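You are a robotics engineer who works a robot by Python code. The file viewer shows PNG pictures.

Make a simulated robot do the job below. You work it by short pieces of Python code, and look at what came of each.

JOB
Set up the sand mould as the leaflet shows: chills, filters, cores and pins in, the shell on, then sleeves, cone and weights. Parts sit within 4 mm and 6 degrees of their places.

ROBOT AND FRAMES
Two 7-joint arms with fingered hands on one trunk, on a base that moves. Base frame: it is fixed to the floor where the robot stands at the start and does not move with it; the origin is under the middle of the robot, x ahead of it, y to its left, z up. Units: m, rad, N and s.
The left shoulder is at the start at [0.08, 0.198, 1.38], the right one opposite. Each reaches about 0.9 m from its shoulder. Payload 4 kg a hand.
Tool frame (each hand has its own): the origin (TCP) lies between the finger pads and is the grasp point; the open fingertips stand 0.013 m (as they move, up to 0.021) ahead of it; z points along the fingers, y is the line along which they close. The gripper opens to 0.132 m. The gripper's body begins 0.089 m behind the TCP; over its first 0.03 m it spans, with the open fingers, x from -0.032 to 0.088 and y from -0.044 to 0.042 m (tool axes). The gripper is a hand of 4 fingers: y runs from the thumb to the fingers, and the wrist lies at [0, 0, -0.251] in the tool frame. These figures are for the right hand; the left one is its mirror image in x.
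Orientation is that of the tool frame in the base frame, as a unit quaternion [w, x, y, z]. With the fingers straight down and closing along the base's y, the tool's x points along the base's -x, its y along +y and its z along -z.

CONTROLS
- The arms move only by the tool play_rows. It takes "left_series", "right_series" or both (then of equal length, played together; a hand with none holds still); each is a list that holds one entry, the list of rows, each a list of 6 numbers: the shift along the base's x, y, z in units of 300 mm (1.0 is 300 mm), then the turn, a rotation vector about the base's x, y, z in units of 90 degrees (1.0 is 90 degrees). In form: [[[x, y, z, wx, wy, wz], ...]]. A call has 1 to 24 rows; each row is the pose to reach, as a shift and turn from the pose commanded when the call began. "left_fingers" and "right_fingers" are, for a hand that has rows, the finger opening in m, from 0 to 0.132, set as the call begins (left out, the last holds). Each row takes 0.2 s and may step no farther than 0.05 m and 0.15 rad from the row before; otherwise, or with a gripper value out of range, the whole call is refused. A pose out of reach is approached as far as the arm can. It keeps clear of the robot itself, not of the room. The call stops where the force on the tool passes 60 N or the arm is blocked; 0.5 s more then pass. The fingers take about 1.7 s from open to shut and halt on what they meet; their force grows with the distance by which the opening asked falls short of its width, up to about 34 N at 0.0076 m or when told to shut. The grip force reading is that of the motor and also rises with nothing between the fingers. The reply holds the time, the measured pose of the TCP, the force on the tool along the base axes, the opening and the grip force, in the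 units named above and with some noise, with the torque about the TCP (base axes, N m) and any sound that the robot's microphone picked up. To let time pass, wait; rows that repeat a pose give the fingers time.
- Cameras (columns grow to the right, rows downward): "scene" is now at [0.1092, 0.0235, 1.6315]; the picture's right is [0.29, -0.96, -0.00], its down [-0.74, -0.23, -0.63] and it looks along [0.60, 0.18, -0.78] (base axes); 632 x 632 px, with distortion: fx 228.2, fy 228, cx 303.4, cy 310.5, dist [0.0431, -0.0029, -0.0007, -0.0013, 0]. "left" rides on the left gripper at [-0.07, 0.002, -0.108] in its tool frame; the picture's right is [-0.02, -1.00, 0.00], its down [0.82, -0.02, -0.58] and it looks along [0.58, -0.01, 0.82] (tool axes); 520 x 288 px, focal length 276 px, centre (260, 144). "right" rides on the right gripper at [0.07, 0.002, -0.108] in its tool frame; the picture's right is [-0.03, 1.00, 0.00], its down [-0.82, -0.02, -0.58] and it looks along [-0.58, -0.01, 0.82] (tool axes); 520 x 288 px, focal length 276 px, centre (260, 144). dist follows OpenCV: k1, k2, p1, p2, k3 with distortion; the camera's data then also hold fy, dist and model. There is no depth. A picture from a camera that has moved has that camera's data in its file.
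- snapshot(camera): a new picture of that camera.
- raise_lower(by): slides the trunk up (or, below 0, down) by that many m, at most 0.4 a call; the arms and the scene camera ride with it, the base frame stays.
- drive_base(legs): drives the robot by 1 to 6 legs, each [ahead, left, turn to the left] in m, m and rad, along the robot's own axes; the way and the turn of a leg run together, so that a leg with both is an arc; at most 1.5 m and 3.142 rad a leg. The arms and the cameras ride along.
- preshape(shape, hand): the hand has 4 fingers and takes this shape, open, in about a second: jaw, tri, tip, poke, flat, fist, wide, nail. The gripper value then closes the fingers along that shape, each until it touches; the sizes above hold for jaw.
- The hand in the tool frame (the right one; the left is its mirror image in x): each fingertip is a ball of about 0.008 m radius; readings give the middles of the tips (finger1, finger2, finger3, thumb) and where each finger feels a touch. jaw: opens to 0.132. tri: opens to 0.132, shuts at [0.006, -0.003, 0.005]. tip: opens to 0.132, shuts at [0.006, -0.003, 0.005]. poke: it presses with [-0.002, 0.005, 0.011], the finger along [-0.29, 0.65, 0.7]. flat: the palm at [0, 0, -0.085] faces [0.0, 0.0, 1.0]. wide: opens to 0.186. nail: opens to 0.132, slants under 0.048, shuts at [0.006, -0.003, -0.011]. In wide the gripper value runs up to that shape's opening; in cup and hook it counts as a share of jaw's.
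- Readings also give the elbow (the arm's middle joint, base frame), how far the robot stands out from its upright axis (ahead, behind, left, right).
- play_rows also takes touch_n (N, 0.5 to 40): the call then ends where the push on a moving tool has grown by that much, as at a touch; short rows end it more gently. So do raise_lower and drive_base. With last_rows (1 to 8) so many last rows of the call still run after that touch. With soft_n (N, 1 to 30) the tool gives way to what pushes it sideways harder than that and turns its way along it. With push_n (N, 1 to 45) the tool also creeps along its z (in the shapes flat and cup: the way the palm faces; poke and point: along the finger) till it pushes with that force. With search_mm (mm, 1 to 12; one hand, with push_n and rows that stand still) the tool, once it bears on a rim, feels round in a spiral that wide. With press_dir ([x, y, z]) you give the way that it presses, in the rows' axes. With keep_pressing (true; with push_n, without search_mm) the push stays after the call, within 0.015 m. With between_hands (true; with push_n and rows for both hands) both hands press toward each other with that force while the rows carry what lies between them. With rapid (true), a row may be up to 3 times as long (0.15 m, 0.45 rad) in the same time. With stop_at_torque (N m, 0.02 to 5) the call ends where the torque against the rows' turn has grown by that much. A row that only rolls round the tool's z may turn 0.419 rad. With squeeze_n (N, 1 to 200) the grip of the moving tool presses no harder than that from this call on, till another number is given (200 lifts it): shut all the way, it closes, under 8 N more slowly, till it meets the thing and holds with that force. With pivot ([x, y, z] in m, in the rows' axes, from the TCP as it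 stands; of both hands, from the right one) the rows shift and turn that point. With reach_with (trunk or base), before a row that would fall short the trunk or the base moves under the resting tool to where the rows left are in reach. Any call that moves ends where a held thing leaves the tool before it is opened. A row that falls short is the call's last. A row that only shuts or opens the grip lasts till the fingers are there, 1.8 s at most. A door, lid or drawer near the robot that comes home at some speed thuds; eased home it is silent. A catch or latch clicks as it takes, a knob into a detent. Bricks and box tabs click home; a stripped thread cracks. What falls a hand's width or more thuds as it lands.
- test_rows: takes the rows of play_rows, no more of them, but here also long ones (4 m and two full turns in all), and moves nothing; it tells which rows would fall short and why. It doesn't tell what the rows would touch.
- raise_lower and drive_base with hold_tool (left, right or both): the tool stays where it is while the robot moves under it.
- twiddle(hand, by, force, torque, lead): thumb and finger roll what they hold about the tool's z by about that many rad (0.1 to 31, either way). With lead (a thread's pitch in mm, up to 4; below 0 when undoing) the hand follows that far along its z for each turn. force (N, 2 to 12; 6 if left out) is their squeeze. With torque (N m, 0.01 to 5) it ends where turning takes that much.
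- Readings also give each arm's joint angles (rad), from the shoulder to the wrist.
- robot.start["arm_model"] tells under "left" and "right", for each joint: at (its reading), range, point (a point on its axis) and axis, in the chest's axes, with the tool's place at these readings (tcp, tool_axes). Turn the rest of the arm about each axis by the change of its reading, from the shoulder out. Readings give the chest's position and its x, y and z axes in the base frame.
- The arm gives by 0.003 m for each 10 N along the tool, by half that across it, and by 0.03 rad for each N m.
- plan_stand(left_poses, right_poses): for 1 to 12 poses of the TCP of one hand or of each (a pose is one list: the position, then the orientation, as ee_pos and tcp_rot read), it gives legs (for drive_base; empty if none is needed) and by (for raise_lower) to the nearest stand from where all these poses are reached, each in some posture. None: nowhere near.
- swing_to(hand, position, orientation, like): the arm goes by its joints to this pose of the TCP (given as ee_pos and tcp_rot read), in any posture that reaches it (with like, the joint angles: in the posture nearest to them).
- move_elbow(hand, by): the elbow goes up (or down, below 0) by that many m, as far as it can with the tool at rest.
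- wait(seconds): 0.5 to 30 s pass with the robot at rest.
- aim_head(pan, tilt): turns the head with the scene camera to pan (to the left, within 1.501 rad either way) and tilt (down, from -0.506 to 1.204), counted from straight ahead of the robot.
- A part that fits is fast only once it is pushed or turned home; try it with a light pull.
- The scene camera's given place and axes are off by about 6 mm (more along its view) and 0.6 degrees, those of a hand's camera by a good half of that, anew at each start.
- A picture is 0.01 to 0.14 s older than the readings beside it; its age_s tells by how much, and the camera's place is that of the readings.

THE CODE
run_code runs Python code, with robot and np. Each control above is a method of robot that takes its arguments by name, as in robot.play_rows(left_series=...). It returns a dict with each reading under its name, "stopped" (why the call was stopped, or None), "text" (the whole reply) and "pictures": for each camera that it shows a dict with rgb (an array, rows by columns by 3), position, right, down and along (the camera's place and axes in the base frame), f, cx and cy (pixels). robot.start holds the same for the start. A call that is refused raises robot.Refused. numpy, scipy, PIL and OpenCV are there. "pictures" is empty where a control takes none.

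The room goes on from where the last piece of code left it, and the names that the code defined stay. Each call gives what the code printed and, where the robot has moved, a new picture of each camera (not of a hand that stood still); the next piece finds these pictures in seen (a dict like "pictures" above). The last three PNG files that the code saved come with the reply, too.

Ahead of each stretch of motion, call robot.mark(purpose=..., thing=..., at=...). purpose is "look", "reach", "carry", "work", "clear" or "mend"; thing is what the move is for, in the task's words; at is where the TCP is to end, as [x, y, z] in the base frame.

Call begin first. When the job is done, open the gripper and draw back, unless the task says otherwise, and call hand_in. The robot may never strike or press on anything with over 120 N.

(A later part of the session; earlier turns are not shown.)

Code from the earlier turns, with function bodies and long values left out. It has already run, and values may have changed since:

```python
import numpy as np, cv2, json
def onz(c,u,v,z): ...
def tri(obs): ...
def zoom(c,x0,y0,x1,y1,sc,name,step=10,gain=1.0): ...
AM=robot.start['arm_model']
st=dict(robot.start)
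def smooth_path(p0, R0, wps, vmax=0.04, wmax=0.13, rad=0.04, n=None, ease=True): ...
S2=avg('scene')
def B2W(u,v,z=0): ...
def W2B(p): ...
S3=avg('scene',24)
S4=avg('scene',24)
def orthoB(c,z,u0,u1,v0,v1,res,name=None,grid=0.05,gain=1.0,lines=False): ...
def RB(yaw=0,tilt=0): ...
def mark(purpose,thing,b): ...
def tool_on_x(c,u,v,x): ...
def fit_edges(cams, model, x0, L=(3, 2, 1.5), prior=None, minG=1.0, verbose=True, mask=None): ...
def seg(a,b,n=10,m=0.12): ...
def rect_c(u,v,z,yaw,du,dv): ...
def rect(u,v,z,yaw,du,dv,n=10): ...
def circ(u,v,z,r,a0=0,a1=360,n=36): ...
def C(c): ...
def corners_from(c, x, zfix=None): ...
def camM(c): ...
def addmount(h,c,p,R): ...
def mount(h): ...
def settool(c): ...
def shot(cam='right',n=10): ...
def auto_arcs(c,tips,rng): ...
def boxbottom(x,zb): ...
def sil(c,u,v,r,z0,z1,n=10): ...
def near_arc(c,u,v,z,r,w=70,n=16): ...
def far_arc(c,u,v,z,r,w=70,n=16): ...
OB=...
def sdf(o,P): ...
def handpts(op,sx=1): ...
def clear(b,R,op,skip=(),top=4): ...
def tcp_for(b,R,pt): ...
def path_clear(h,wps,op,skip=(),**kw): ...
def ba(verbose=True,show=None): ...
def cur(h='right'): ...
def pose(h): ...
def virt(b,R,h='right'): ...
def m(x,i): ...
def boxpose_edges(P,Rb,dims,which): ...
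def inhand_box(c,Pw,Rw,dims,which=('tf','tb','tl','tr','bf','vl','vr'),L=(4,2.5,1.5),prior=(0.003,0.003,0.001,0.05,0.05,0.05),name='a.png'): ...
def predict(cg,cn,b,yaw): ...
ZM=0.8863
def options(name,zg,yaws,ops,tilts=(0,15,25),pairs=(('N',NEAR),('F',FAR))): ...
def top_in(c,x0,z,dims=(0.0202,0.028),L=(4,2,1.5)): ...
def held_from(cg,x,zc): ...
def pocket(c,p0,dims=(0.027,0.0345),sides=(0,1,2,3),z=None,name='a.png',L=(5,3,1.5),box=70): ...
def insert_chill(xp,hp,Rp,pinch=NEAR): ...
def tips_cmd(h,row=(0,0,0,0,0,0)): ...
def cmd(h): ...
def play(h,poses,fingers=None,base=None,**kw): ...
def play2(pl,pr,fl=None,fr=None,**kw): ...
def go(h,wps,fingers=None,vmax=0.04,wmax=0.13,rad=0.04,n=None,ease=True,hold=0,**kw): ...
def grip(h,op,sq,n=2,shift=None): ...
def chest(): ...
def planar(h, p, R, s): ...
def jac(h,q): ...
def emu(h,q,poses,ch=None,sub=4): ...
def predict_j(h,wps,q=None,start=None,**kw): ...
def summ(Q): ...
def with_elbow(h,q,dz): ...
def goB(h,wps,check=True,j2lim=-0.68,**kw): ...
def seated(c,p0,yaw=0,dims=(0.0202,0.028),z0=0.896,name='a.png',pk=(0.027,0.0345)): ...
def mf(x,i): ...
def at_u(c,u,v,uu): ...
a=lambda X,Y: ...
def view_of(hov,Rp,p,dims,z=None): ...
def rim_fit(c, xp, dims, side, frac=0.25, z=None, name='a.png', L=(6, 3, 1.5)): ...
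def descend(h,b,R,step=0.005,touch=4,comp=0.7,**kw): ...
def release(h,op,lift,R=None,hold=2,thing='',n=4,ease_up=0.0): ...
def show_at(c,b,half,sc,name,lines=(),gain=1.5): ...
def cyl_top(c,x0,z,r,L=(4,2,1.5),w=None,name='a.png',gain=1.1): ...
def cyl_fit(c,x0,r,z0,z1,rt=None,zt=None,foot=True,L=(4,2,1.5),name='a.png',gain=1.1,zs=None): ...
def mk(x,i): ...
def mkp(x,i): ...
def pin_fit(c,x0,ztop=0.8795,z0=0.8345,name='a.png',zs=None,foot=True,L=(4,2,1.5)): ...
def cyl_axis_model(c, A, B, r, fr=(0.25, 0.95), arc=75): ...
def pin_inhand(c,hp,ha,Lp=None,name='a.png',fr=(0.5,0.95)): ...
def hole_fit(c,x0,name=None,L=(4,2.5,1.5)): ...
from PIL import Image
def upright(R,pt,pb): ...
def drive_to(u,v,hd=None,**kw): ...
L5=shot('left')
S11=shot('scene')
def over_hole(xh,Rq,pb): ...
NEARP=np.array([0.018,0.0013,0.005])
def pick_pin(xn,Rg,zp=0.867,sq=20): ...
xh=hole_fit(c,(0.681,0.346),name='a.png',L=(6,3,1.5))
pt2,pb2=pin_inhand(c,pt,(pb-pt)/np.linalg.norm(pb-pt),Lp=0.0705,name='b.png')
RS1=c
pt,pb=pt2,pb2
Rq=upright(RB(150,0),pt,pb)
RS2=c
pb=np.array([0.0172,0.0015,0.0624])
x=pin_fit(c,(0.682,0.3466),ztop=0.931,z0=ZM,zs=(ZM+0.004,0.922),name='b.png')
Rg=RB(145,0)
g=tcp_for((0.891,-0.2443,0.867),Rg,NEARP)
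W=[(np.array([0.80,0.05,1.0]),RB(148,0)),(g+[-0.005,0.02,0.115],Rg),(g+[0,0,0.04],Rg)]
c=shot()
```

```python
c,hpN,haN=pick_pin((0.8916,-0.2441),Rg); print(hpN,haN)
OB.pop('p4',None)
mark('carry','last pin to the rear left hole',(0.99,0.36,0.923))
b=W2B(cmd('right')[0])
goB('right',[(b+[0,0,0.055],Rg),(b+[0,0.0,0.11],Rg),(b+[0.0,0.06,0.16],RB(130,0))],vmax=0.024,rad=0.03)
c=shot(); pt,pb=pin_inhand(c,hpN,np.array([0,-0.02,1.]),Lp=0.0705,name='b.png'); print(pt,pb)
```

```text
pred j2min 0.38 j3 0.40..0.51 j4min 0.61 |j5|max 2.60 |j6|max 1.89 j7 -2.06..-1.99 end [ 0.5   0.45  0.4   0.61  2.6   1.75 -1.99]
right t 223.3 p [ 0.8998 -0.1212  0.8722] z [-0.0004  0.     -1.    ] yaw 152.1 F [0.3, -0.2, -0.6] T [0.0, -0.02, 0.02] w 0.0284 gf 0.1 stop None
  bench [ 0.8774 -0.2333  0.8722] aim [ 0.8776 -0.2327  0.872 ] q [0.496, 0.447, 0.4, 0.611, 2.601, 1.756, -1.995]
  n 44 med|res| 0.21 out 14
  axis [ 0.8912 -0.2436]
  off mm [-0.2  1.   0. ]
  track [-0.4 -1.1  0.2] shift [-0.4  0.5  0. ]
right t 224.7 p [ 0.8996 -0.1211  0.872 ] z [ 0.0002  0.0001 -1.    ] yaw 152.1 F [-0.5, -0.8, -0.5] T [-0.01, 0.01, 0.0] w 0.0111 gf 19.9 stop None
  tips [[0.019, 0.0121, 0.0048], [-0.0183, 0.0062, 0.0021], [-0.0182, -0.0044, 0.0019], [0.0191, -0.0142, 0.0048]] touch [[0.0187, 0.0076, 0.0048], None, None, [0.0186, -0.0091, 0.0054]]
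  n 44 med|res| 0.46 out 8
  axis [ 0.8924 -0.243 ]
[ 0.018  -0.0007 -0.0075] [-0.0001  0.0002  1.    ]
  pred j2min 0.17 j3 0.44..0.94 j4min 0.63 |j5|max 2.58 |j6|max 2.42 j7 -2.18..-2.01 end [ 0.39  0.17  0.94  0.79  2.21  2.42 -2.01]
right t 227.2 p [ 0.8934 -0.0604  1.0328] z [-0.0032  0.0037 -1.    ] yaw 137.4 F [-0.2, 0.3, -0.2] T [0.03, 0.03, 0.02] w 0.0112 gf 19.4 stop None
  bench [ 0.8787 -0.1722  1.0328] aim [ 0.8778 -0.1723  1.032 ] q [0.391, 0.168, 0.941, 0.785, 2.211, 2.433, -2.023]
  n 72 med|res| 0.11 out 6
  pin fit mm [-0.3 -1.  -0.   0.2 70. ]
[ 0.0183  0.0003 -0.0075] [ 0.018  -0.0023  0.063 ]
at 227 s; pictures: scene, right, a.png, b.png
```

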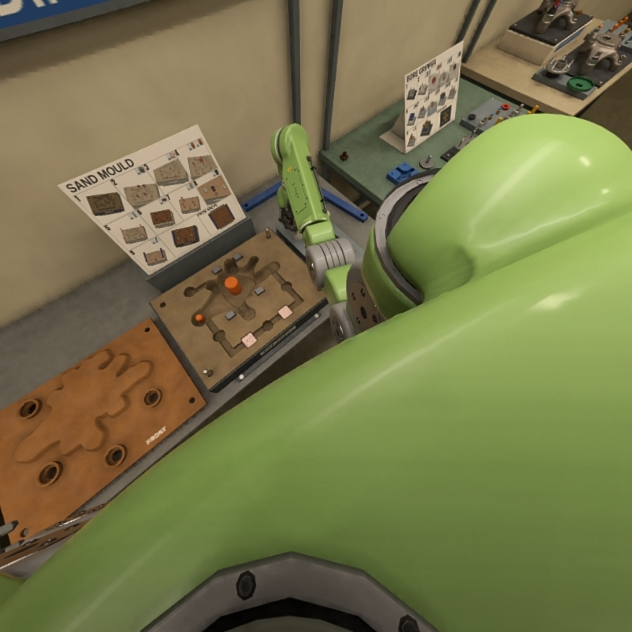

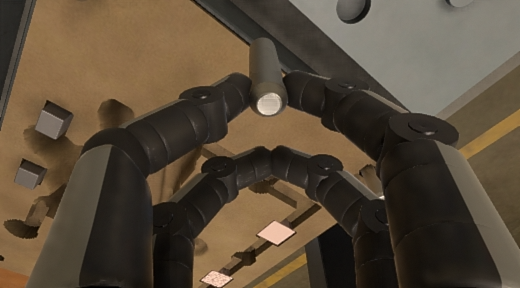

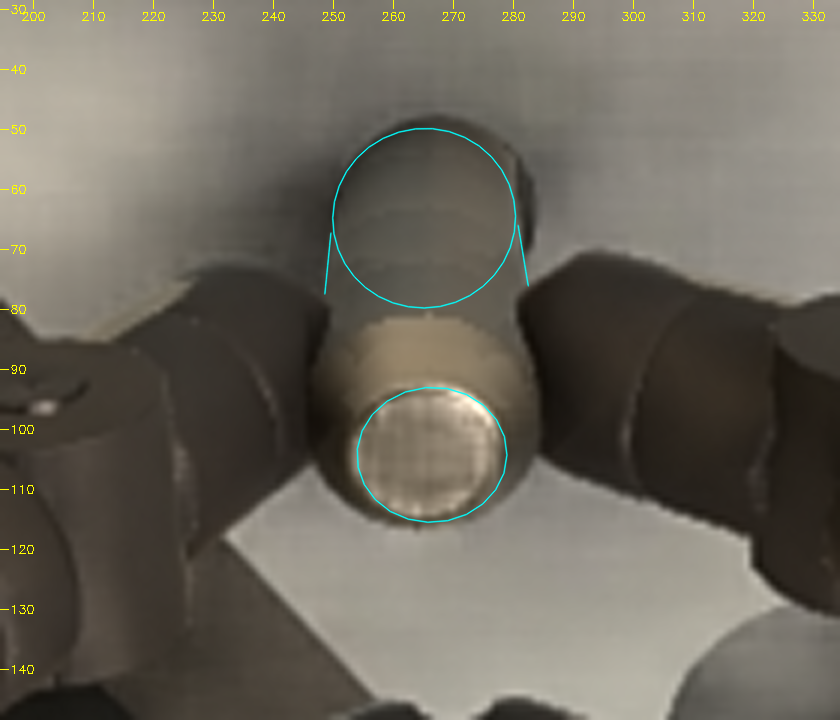

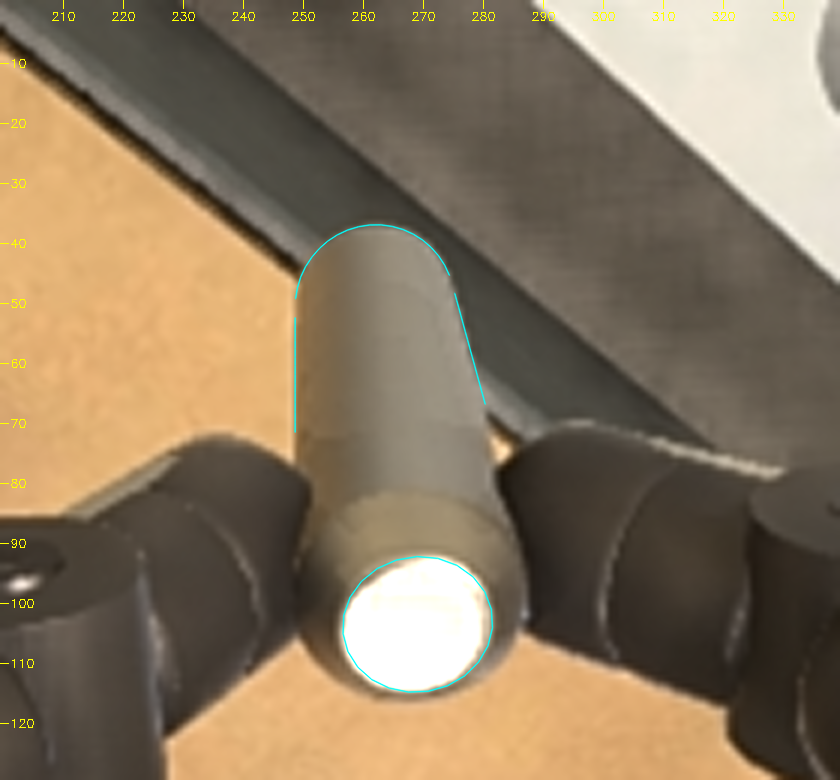

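```python
orthoB(C(S11),0.855,0.5,1.1,0.3,1.05,0.0007,'a.png',gain=1.3)
orthoB(C(L5),0.855,0.5,1.1,0.3,1.05,0.0007,'b.png',gain=1.5)
Image.fromarray(np.clip(S2['rgb'],0,255).astype(np.uint8)).resize((1000,1000),Image.LANCZOS).save('c.png')
```

```text
at 227 s; pictures: a.png, b.png, c.png
```

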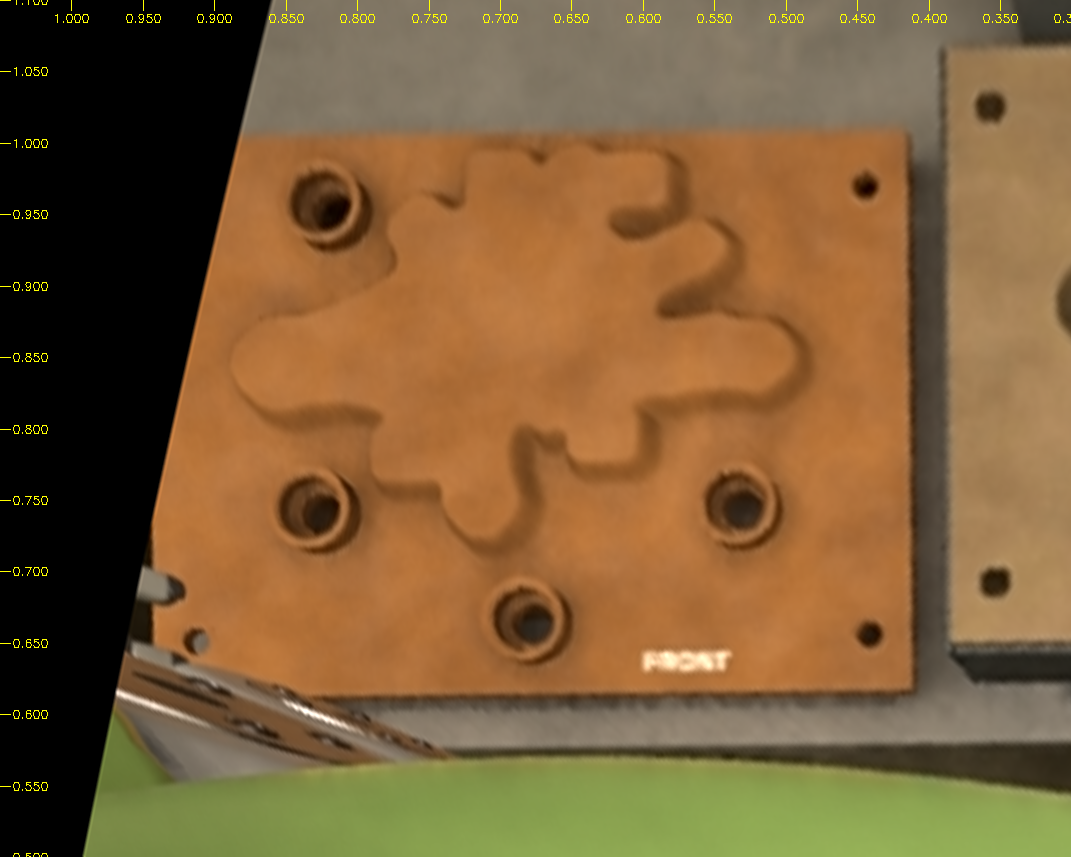

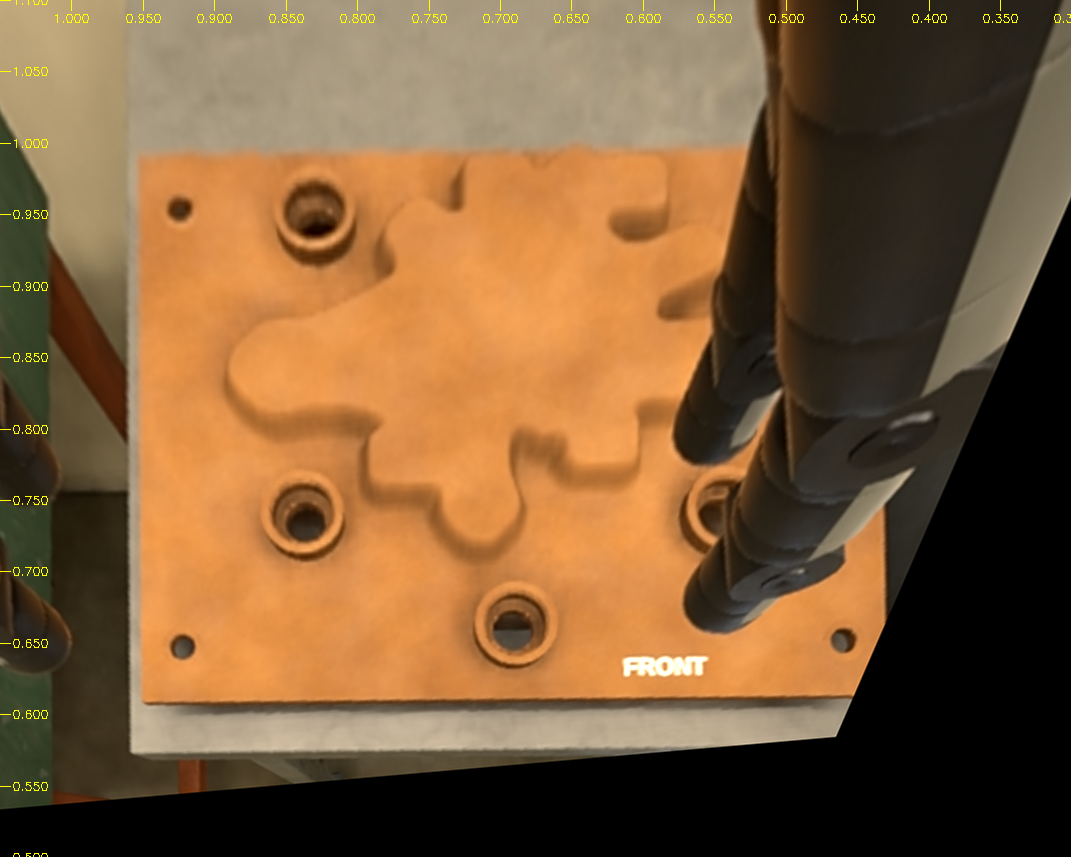

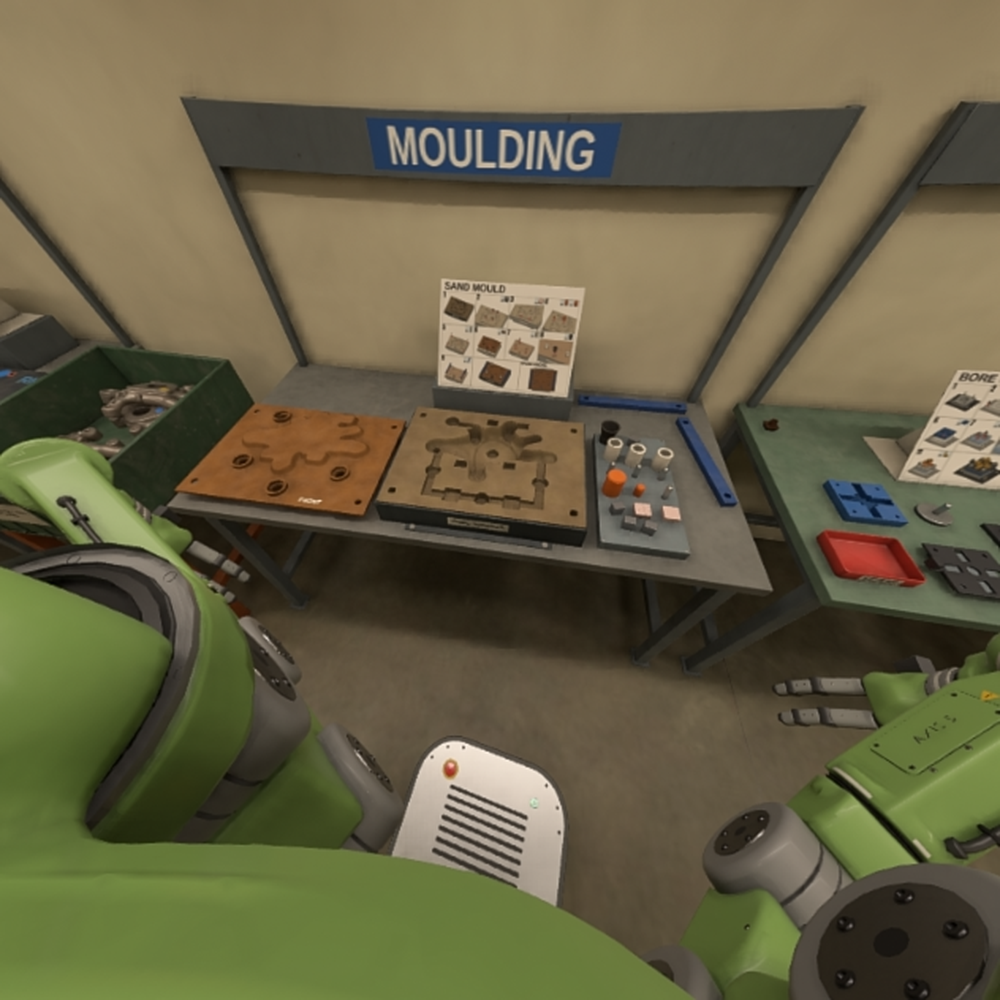

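```python
c0,Rc=chest(); x,y,hh=st['robot x, y, heading']; rb=W2B(np.array([x,y,0]))
def at_stand(u,v,dz=0): return B2W(u-rb[0],v-rb[1],0)+[0,0,dz]
s=at_stand(0.365,0.48)
cR=np.array([0.742,0.533]); cL=np.array([0.952,0.828])
pl,Rl=pose('left')
for yaw in (183,205,235,260):
    R=RB(yaw,0)
    ps=smooth_path(pl+s,Rl,[(B2W(cL[0]-0.03,cL[1],1.03),R),(B2W(*cL,0.978),R),(B2W(*cL,0.853),R)],n=40)
    Q=emu('left',st['left_joint angles'],ps,(c0+s,Rc)); print('L',yaw,summ(Q),'j2max',Q[:,1].max())
pr,Rr=pose('right')
for yb in (100,130,160):
  R1=RB(yb,0); ps=smooth_path(pr+s,Rr,[(B2W(0.99,0.35,1.0),R1),(B2W(1.0,0.36,0.923),R1)],n=30); Q1=emu('right',st['right_joint angles'],ps,(c0+s,Rc)); print('BL',yb,summ(Q1))
for yaw in (55,145,190,223,235):
    R=RB(yaw,0)
    ps=smooth_path(B2W(1.0,0.36,0.923),R1,[(B2W(1.0,0.36,1.0),R1),(B2W(*cR,0.978),R),(B2W(*cR,0.853),R)],n=40)
    Q=emu('right',Q1[-1],ps,(c0+s,Rc)); print('R',yaw,summ(Q))
zoom(S2,0,190,200,380,5,'a.png',gain=1.6); zoom(S3,0,150,260,400,4,'b.png',gain=1.6)
print(W2B(np.array(S2['position'])),W2B(np.array(S3['position'])),W2B(np.array(S4['position'])))
```

```text
L 183 j2min -0.41 j3 0.33..1.59 j4min 0.49 |j5|max 1.28 |j6|max 2.85 j7 -1.36..-0.97 end [ 0.28  0.53  0.33  0.49  0.48 -1.62 -1.32] j2max 0.5324004561930916
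L 205 j2min -0.41 j3 0.38..1.59 j4min 0.43 |j5|max 1.28 |j6|max 2.85 j7 -1.35..-0.63 end [ 0.28  0.52  0.38  0.43  0.47 -1.6  -0.94] j2max 0.52385866485621
L 235 j2min -0.42 j3 0.43..1.60 j4min 0.36 |j5|max 1.28 |j6|max 2.85 j7 -1.34..-0.15 end [ 0.28  0.52  0.43  0.36  0.46 -1.56 -0.43] j2max 0.5186146487512248
L 260 j2min -0.43 j3 0.47..1.61 j4min 0.31 |j5|max 1.28 |j6|max 2.84 j7 -1.34..0.26 end [ 0.28  0.52  0.47  0.31  0.45 -1.54 -0.01] j2max 0.5184938877116138
BL 100 j2min 0.18 j3 0.21..0.93 j4min 0.68 |j5|max 2.54 |j6|max 2.43 j7 -1.99..-0.64 end [-0.13  0.66  0.21  0.68  2.54  1.88 -0.64]
BL 130 j2min 0.17 j3 0.26..0.93 j4min 0.63 |j5|max 2.55 |j6|max 2.43 j7 -2.01..-1.16 end [-0.13  0.64  0.26  0.63  2.55  1.86 -1.16]
BL 160 j2min 0.17 j3 0.32..0.93 j4min 0.57 |j5|max 2.56 |j6|max 2.43 j7 -2.02..-1.67 end [-0.13  0.63  0.32  0.57  2.56  1.84 -1.67]
R 55 j2min -0.13 j3 0.26..0.76 j4min 0.59 |j5|max 2.54 |j6|max 2.63 j7 -1.80..0.61 end [-0.69  0.    0.26  1.41  2.45  2.05  0.61]
R 145 j2min -0.25 j3 0.35..0.93 j4min 0.58 |j5|max 2.55 |j6|max 2.48 j7 -1.81..-0.92 end [-0.7  -0.13  0.54  1.21  2.49  1.98 -0.92]
R 190 j2min -0.31 j3 0.35..1.04 j4min 0.58 |j5|max 2.55 |j6|max 2.41 j7 -2.01..-1.68 end [-0.7  -0.18  0.67  1.11  2.51  1.94 -1.68]
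R 223 j2min -0.35 j3 0.35..1.12 j4min 0.58 |j5|max 2.55 |j6|max 2.36 j7 -2.50..-1.69 end [-0.69 -0.22  0.76  1.03  2.53  1.9  -2.24]
R 235 j2min -0.37 j3 0.35..1.15 j4min 0.58 |j5|max 2.54 |j6|max 2.34 j7 -2.69..-1.69 end [-0.69 -0.24  0.8   1.    2.54  1.89 -2.44]
[0.1104 0.0098 1.632 ] [0.5008 0.1042 1.6319] [0.4675 0.0428 1.6108]
at 227 s; pictures: a.png, b.png
```

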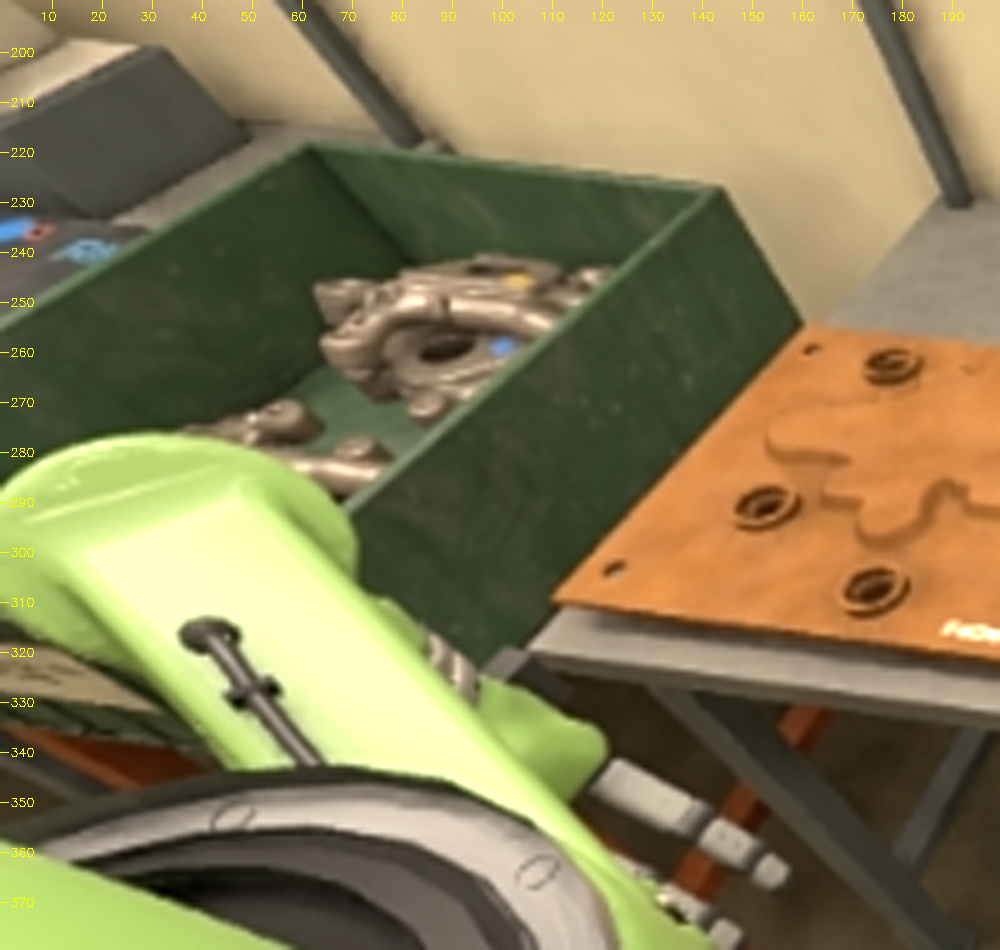

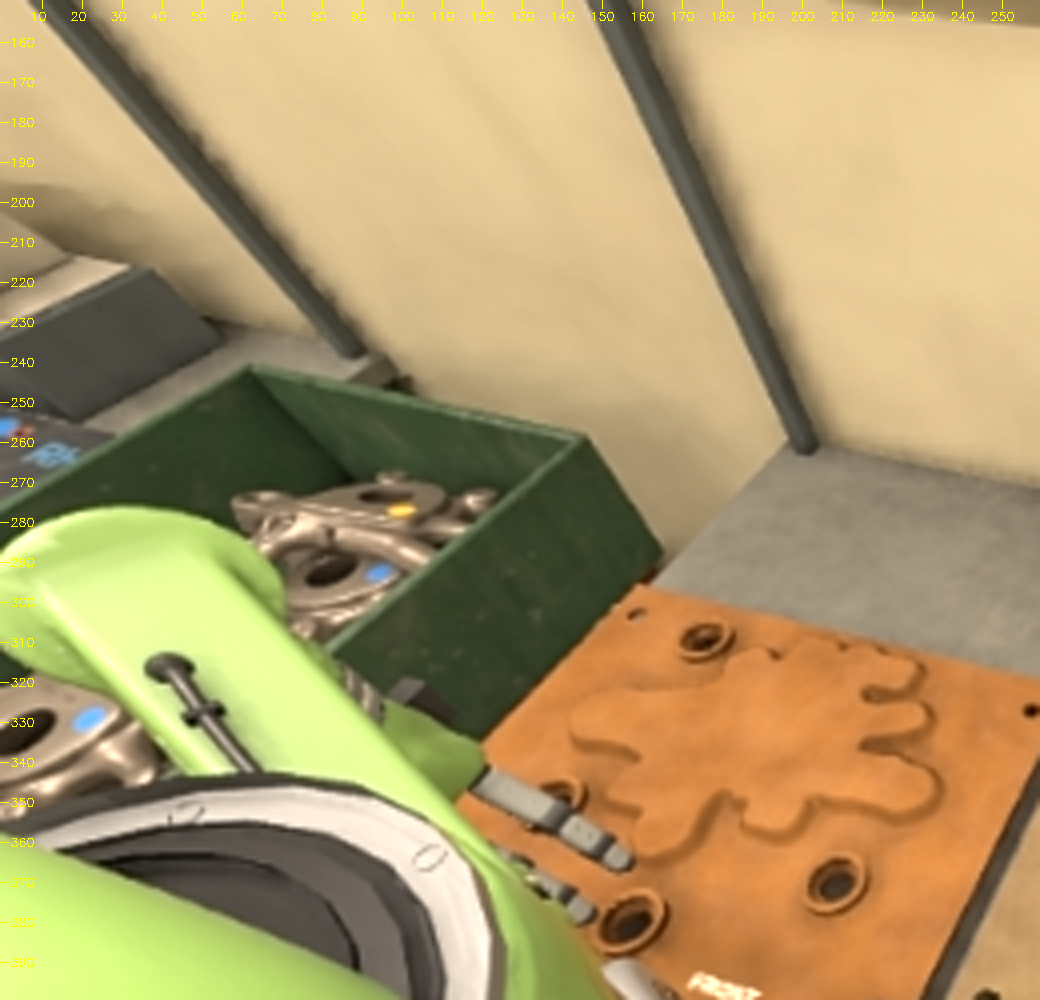

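```python
P,e=tri([(C(S2),143,227.5),(C(S3),145,258.5)]); print('bin corner',W2B(P),e)
P,e=tri([(C(S2),61.5,218.7),(C(S3),62,241)]); print('bin corner far',W2B(P),e)
print('leg foot',W2B(onz(C(S2),301*0.632,606*0.632,0.0)))
orthoB(C(S2),0.28,0.0,1.0,-0.5,0.6,0.0015,'a.png',grid=0.1,gain=1.3,lines=True)
for dz in (0,-0.06,-0.125):
  s=at_stand(0.365,0.48,dz)
  for yaw in (235,260):
    R=RB(yaw,0)
    ps=smooth_path(pl+s,Rl,[(B2W(cL[0]-0.03,cL[1],1.03+dz),R),(B2W(*cL,0.978+dz),R),(B2W(*cL,0.853),R)],n=40)
    Q=emu('left',st['left_joint angles'],ps,(c0+s,Rc)); print('L',dz,yaw,summ(Q),'j2max',Q[:,1].max())
print(AM['left']['range'])
```

```text
bin corner [1.189  1.1548 0.8785] [array([-0.3, -0.2]), array([0.3, 0.2])]
bin corner far [1.1834 1.6654 0.8764] [array([-0.3, -0.2]), array([0.3, 0.2])]
leg foot [0.6241 0.9316 0.    ]
L 0 235 j2min -0.42 j3 0.43..1.60 j4min 0.36 |j5|max 1.28 |j6|max 2.85 j7 -1.34..-0.15 end [ 0.28  0.52  0.43  0.36  0.46 -1.56 -0.43] j2max 0.5186146487512248
L 0 260 j2min -0.43 j3 0.47..1.61 j4min 0.31 |j5|max 1.28 |j6|max 2.84 j7 -1.34..0.26 end [ 0.28  0.52  0.47  0.31  0.45 -1.54 -0.01] j2max 0.5184938877116138
L -0.06 235 j2min -0.42 j3 0.70..1.60 j4min 0.41 |j5|max 1.28 |j6|max 2.85 j7 -1.35..-0.15 end [ 0.28  0.37  0.7   0.41  0.56 -1.79 -0.33] j2max 0.37169963307888937
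L -0.06 260 j2min -0.43 j3 0.75..1.61 j4min 0.34 |j5|max 1.28 |j6|max 2.85 j7 -1.34..0.26 end [ 0.28  0.37  0.75  0.34  0.54 -1.76  0.09] j2max 0.3690464954467594
L -0.125 235 j2min -0.42 j3 0.91..1.60 j4min 0.42 |j5|max 1.28 |j6|max 2.85 j7 -1.35..-0.15 end [ 0.28  0.3   0.91  0.42  0.66 -2.   -0.23] j2max 0.3021485868392721
L -0.125 260 j2min -0.43 j3 0.97..1.61 j4min 0.34 |j5|max 1.28 |j6|max 2.85 j7 -1.35..0.26 end [ 0.28  0.3   0.97  0.34  0.64 -1.96  0.18] j2max 0.2994313536460251
[[-1.8675, 1.8675], [-1.15192, 2.16421], [-0.45379, 1.65806], [0.03491, 2.56563], [-2.86234, 2.86234], [-2.86234, 2.86234], [-3.00197, 3.00197]]
at 227 s; pictures: a.png
```

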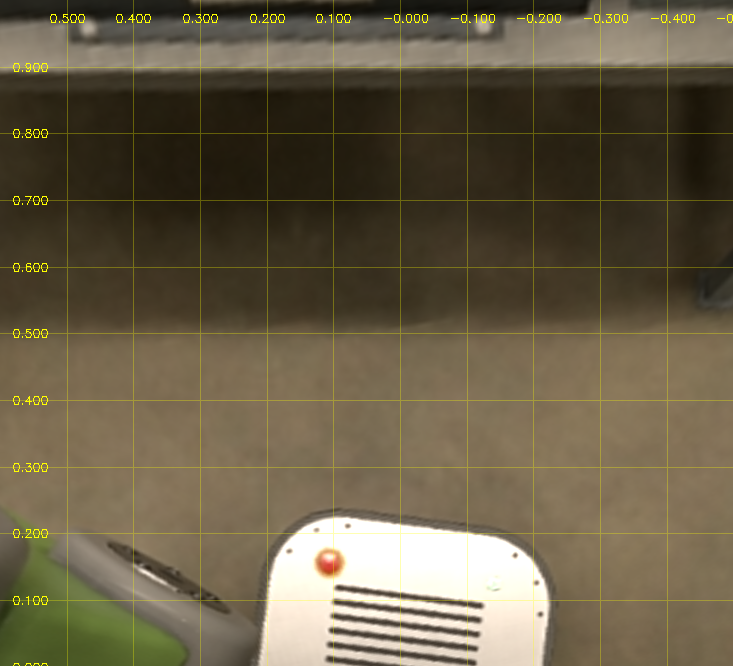

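```python
r=drive_to(0.378,0.52)
Rq=upright(RB(120,0),pt,pb); g=tcp_for((1.0012,0.3497,ZM+0.027),Rq,pb)
side=W2B(Rq[:,1]); side=-side*np.sign(side[0]); side[2]=0; print(side)
W=[(g+0.03*side+[-0.01,-0.04,0.04],RB(122,0)),(g+0.03*side,Rq)]
goB('right',W,vmax=0.032,wmax=0.14,rad=0.05)
c=shot(); xh=hole_fit(c,(1.0012,0.3497),name='a.png',L=(6,3,1.5)); pt2,pb2=pin_inhand(c,pt,(pb-pt)/np.linalg.norm(pb-pt),Lp=0.0705,name='b.png'); print(pt2,pb2)
```

```text
robot bench [0.3771 0.525 ] heading 0.116 stop None
[-0.8655 -0.4996  0.    ]
  pred j2min 0.15 j3 0.61..0.93 j4min 0.80 |j5|max 2.30 |j6|max 2.44 j7 -1.97..-1.29 end [-0.06  0.32  0.61  0.84  2.3   2.27 -1.29]
right t 233.1 p [0.9143 0.4684 0.9766] z [-0.026  -0.026  -0.9993] yaw 127.0 F [-0.1, -0.3, -1.5] T [0.01, 0.03, -0.03] w 0.011 gf 20.1 stop None
  bench [0.9659 0.3498 0.9766] aim [0.9662 0.3506 0.9763] q [-0.066, 0.314, 0.62, 0.848, 2.297, 2.278, -1.29]
  n 32 med|res| 0.09 out 0
  hole [1.0012 0.3495 0.0196]
  n 72 med|res| 0.12 out 5
  pin fit mm [-0.2  0.3  0.4 -0.1 70. ]
[ 0.0185  0.     -0.0075] [ 0.0176 -0.0022  0.063 ]
at 233 s; pictures: scene, right, left, a.png, b.png
```

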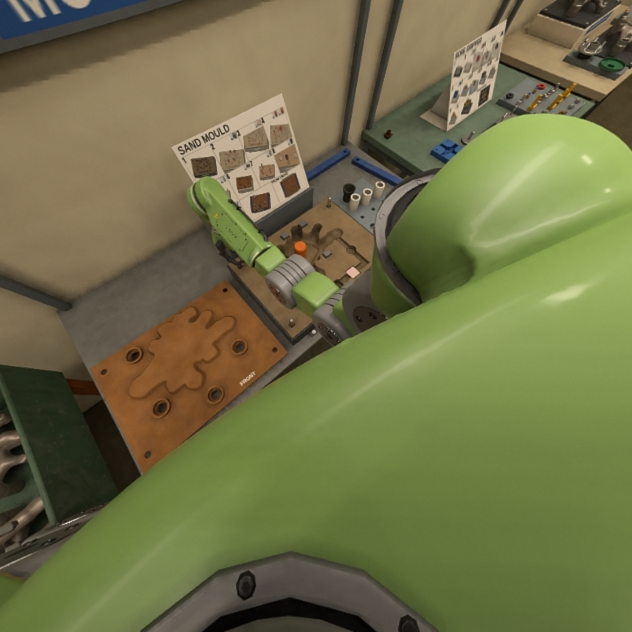

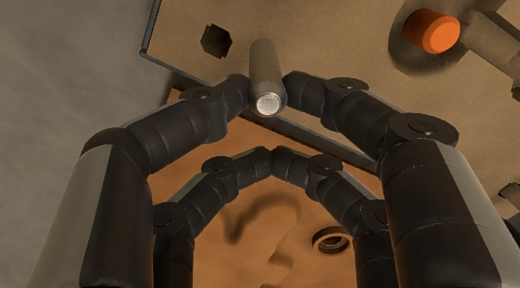

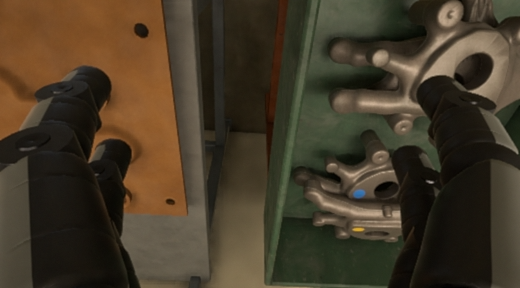

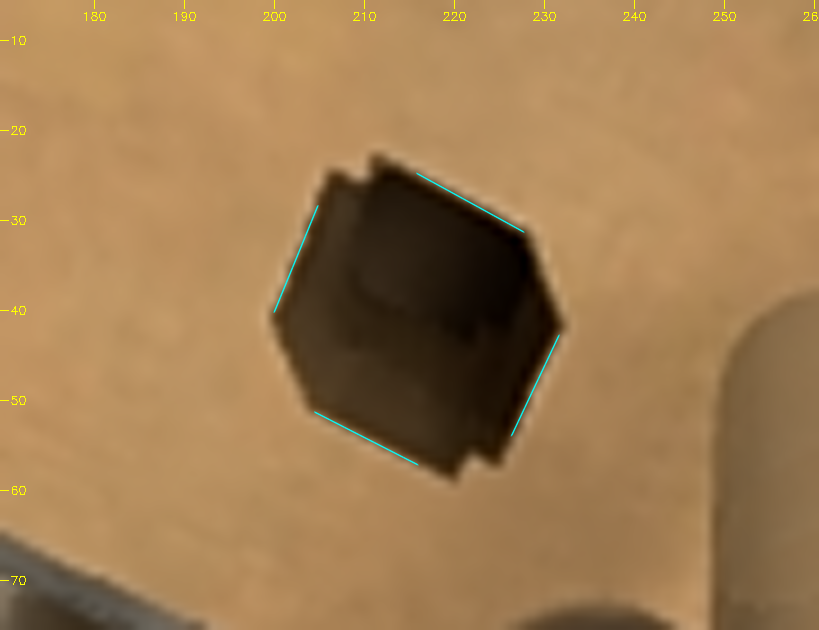

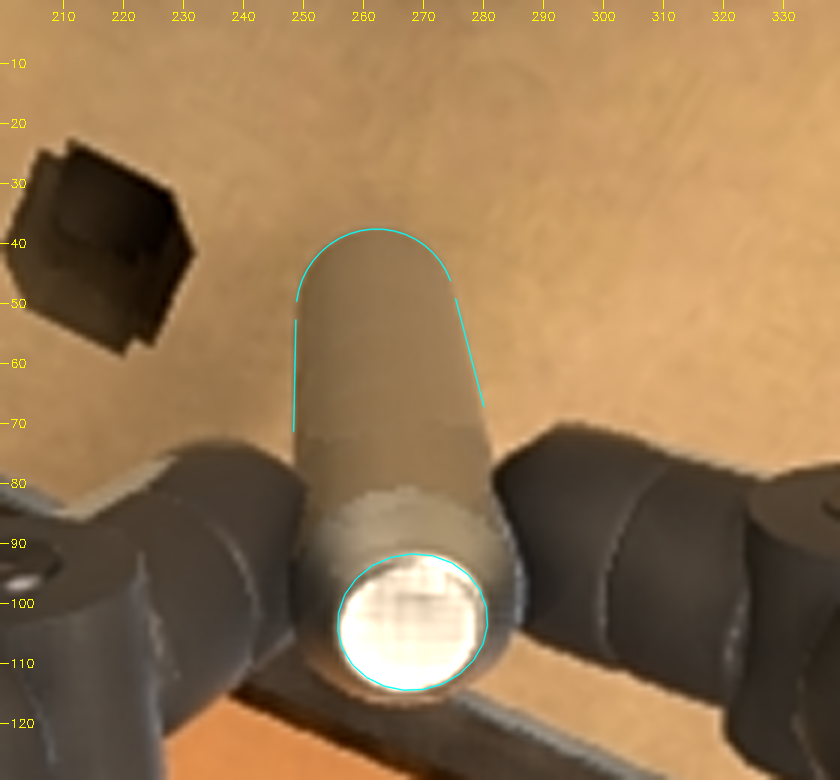

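```python
RS5=c; L6=shot('left'); S12=shot('scene')
pt,pb=(pt+pt2)/2,(pb+pb2)/2
Rq=upright(RB(120,0),pt,pb)
c=over_hole(xh,Rq,pb); RS6=c
```

```text
pred j2min 0.35 j3 0.44..0.59 j4min 0.75 |j5|max 2.40 |j6|max 2.25 j7 -1.27..-1.16 end [-0.09  0.49  0.44  0.75  2.4   2.1  -1.16]
right t 234.8 p [0.9388 0.4853 0.9539] z [-0.0252 -0.0234 -0.9995] yaw 127.1 F [-0.1, 0.6, -1.3] T [0.01, -0.01, 0.0] w 0.011 gf 20.0 stop None
  bench [0.9923 0.3634 0.9539] aim [0.9919 0.3653 0.9542] q [-0.089, 0.482, 0.447, 0.75, 2.4, 2.114, -1.162]
pin bottom [1.0014 0.3478 0.8909] hole [1.0012 0.3495] cmd [0.9917 0.365  0.9543]
at 235 s; pictures: scene, right, a.png
```

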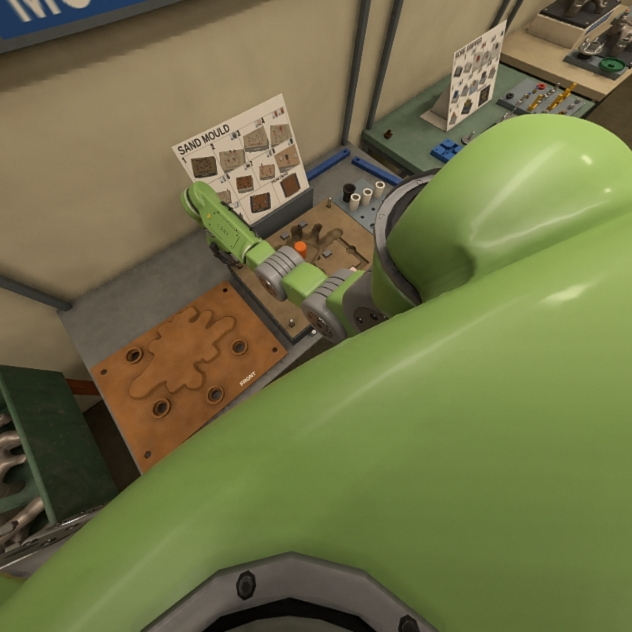

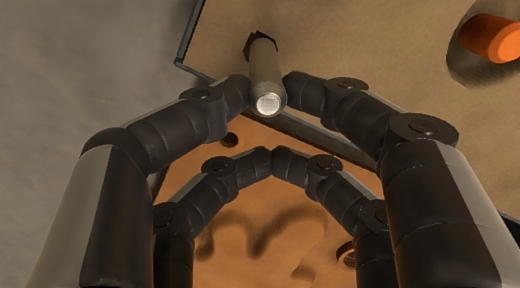

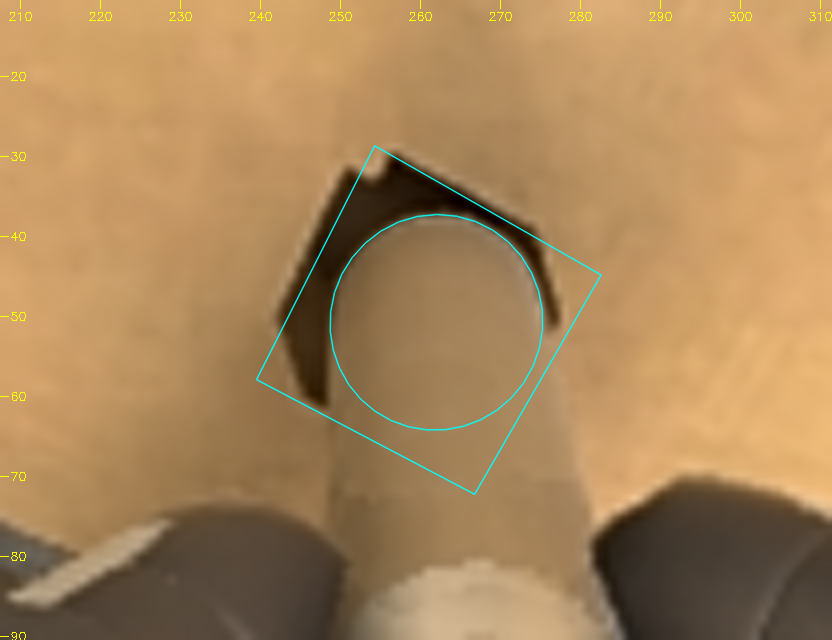

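```python
g=tcp_for((1.0018,0.3494,ZM-0.033),Rq,pb)
r=descend('right',g,Rq,step=0.004,touch=10,comp=0.3)
c=shot(); print('pin bottom',W2B(c['tp']+c['tR']@pb),'top',W2B(c['tp']+c['tR']@pt)); RS7=c
show_at(c,(xh[0],xh[1],ZM),50,6,'b.png',[],gain=2.0)
```

```text
track err mm [ 0.6 -1.6 -0.4]
right t 238.0 p [0.9392 0.4864 0.9223] z [-0.018  -0.0336 -0.9993] yaw 127.5 F [-2.0, -1.0, 2.3] T [-0.05, 0.01, -0.02] w 0.0112 gf 19.8 stop stopped in row 11 (right hand): the force on the tool changed by as much as was asked; the commanded pose now lies on the row's line, as far along as the tool got
  at [0.9929 0.3646 0.9223] aim [0.9926 0.3652 0.9162]
pin bottom [1.0024 0.3484 0.8596] top [1.0022 0.3488 0.9301]
at 238 s; pictures: scene, right, b.png
```

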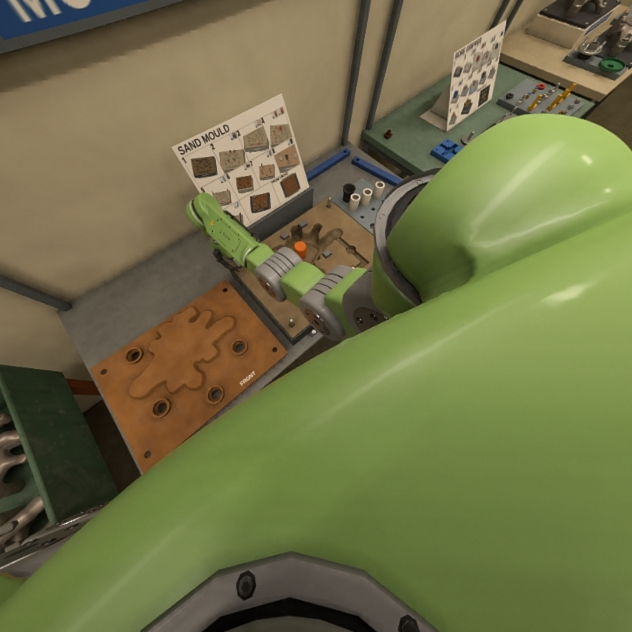

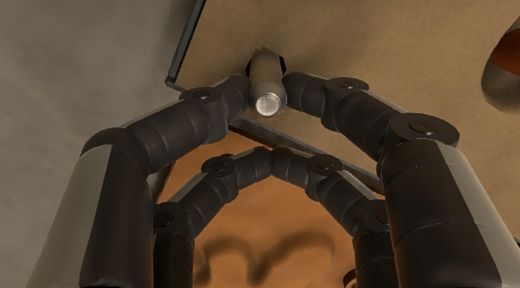

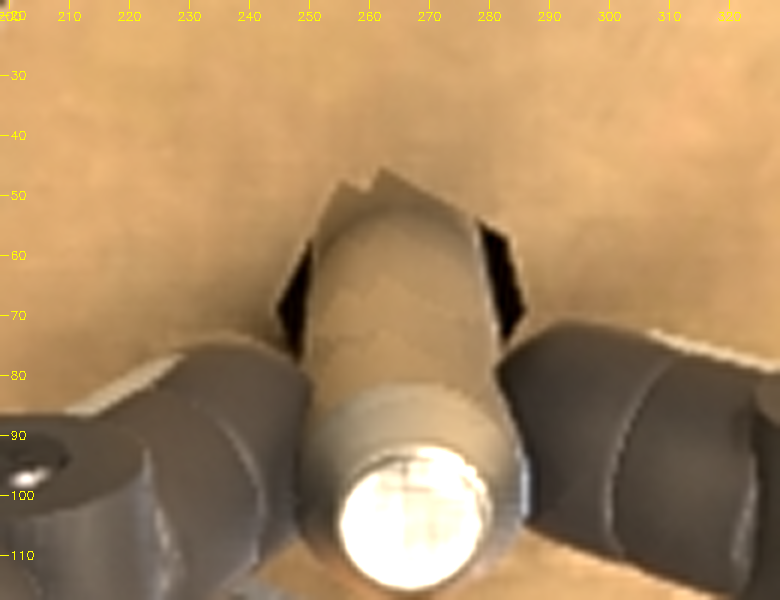

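```python
r=release('right',0.028,(-0.005,0.0,0.065),thing='last pin')
c=shot(); RS8=c; x=pin_fit(c,(1.0015,0.3493),ztop=0.931,z0=ZM,zs=(ZM+0.004,0.922),name='b.png'); PBL=x
OB['pBL']=('cyl',x[0],x[1],0.008,0.932)
zoom(RS1,0,30,200,260,5,'a.png',gain=2.0)
zoom(RS2,0,30,200,260,5,'c.png',gain=2.0)
```

```text
right t 240.5 p [0.9334 0.4859 0.9868] z [-0.0179 -0.0316 -0.9993] yaw 127.6 F [-0.1, -0.7, -0.3] T [0.0, 0.0, 0.01] w 0.0267 gf 0.0 stop None
  n 44 med|res| 0.24 out 7
  axis [1.0006 0.3488]
at 241 s; pictures: scene, right, b.png, a.png, c.png
```

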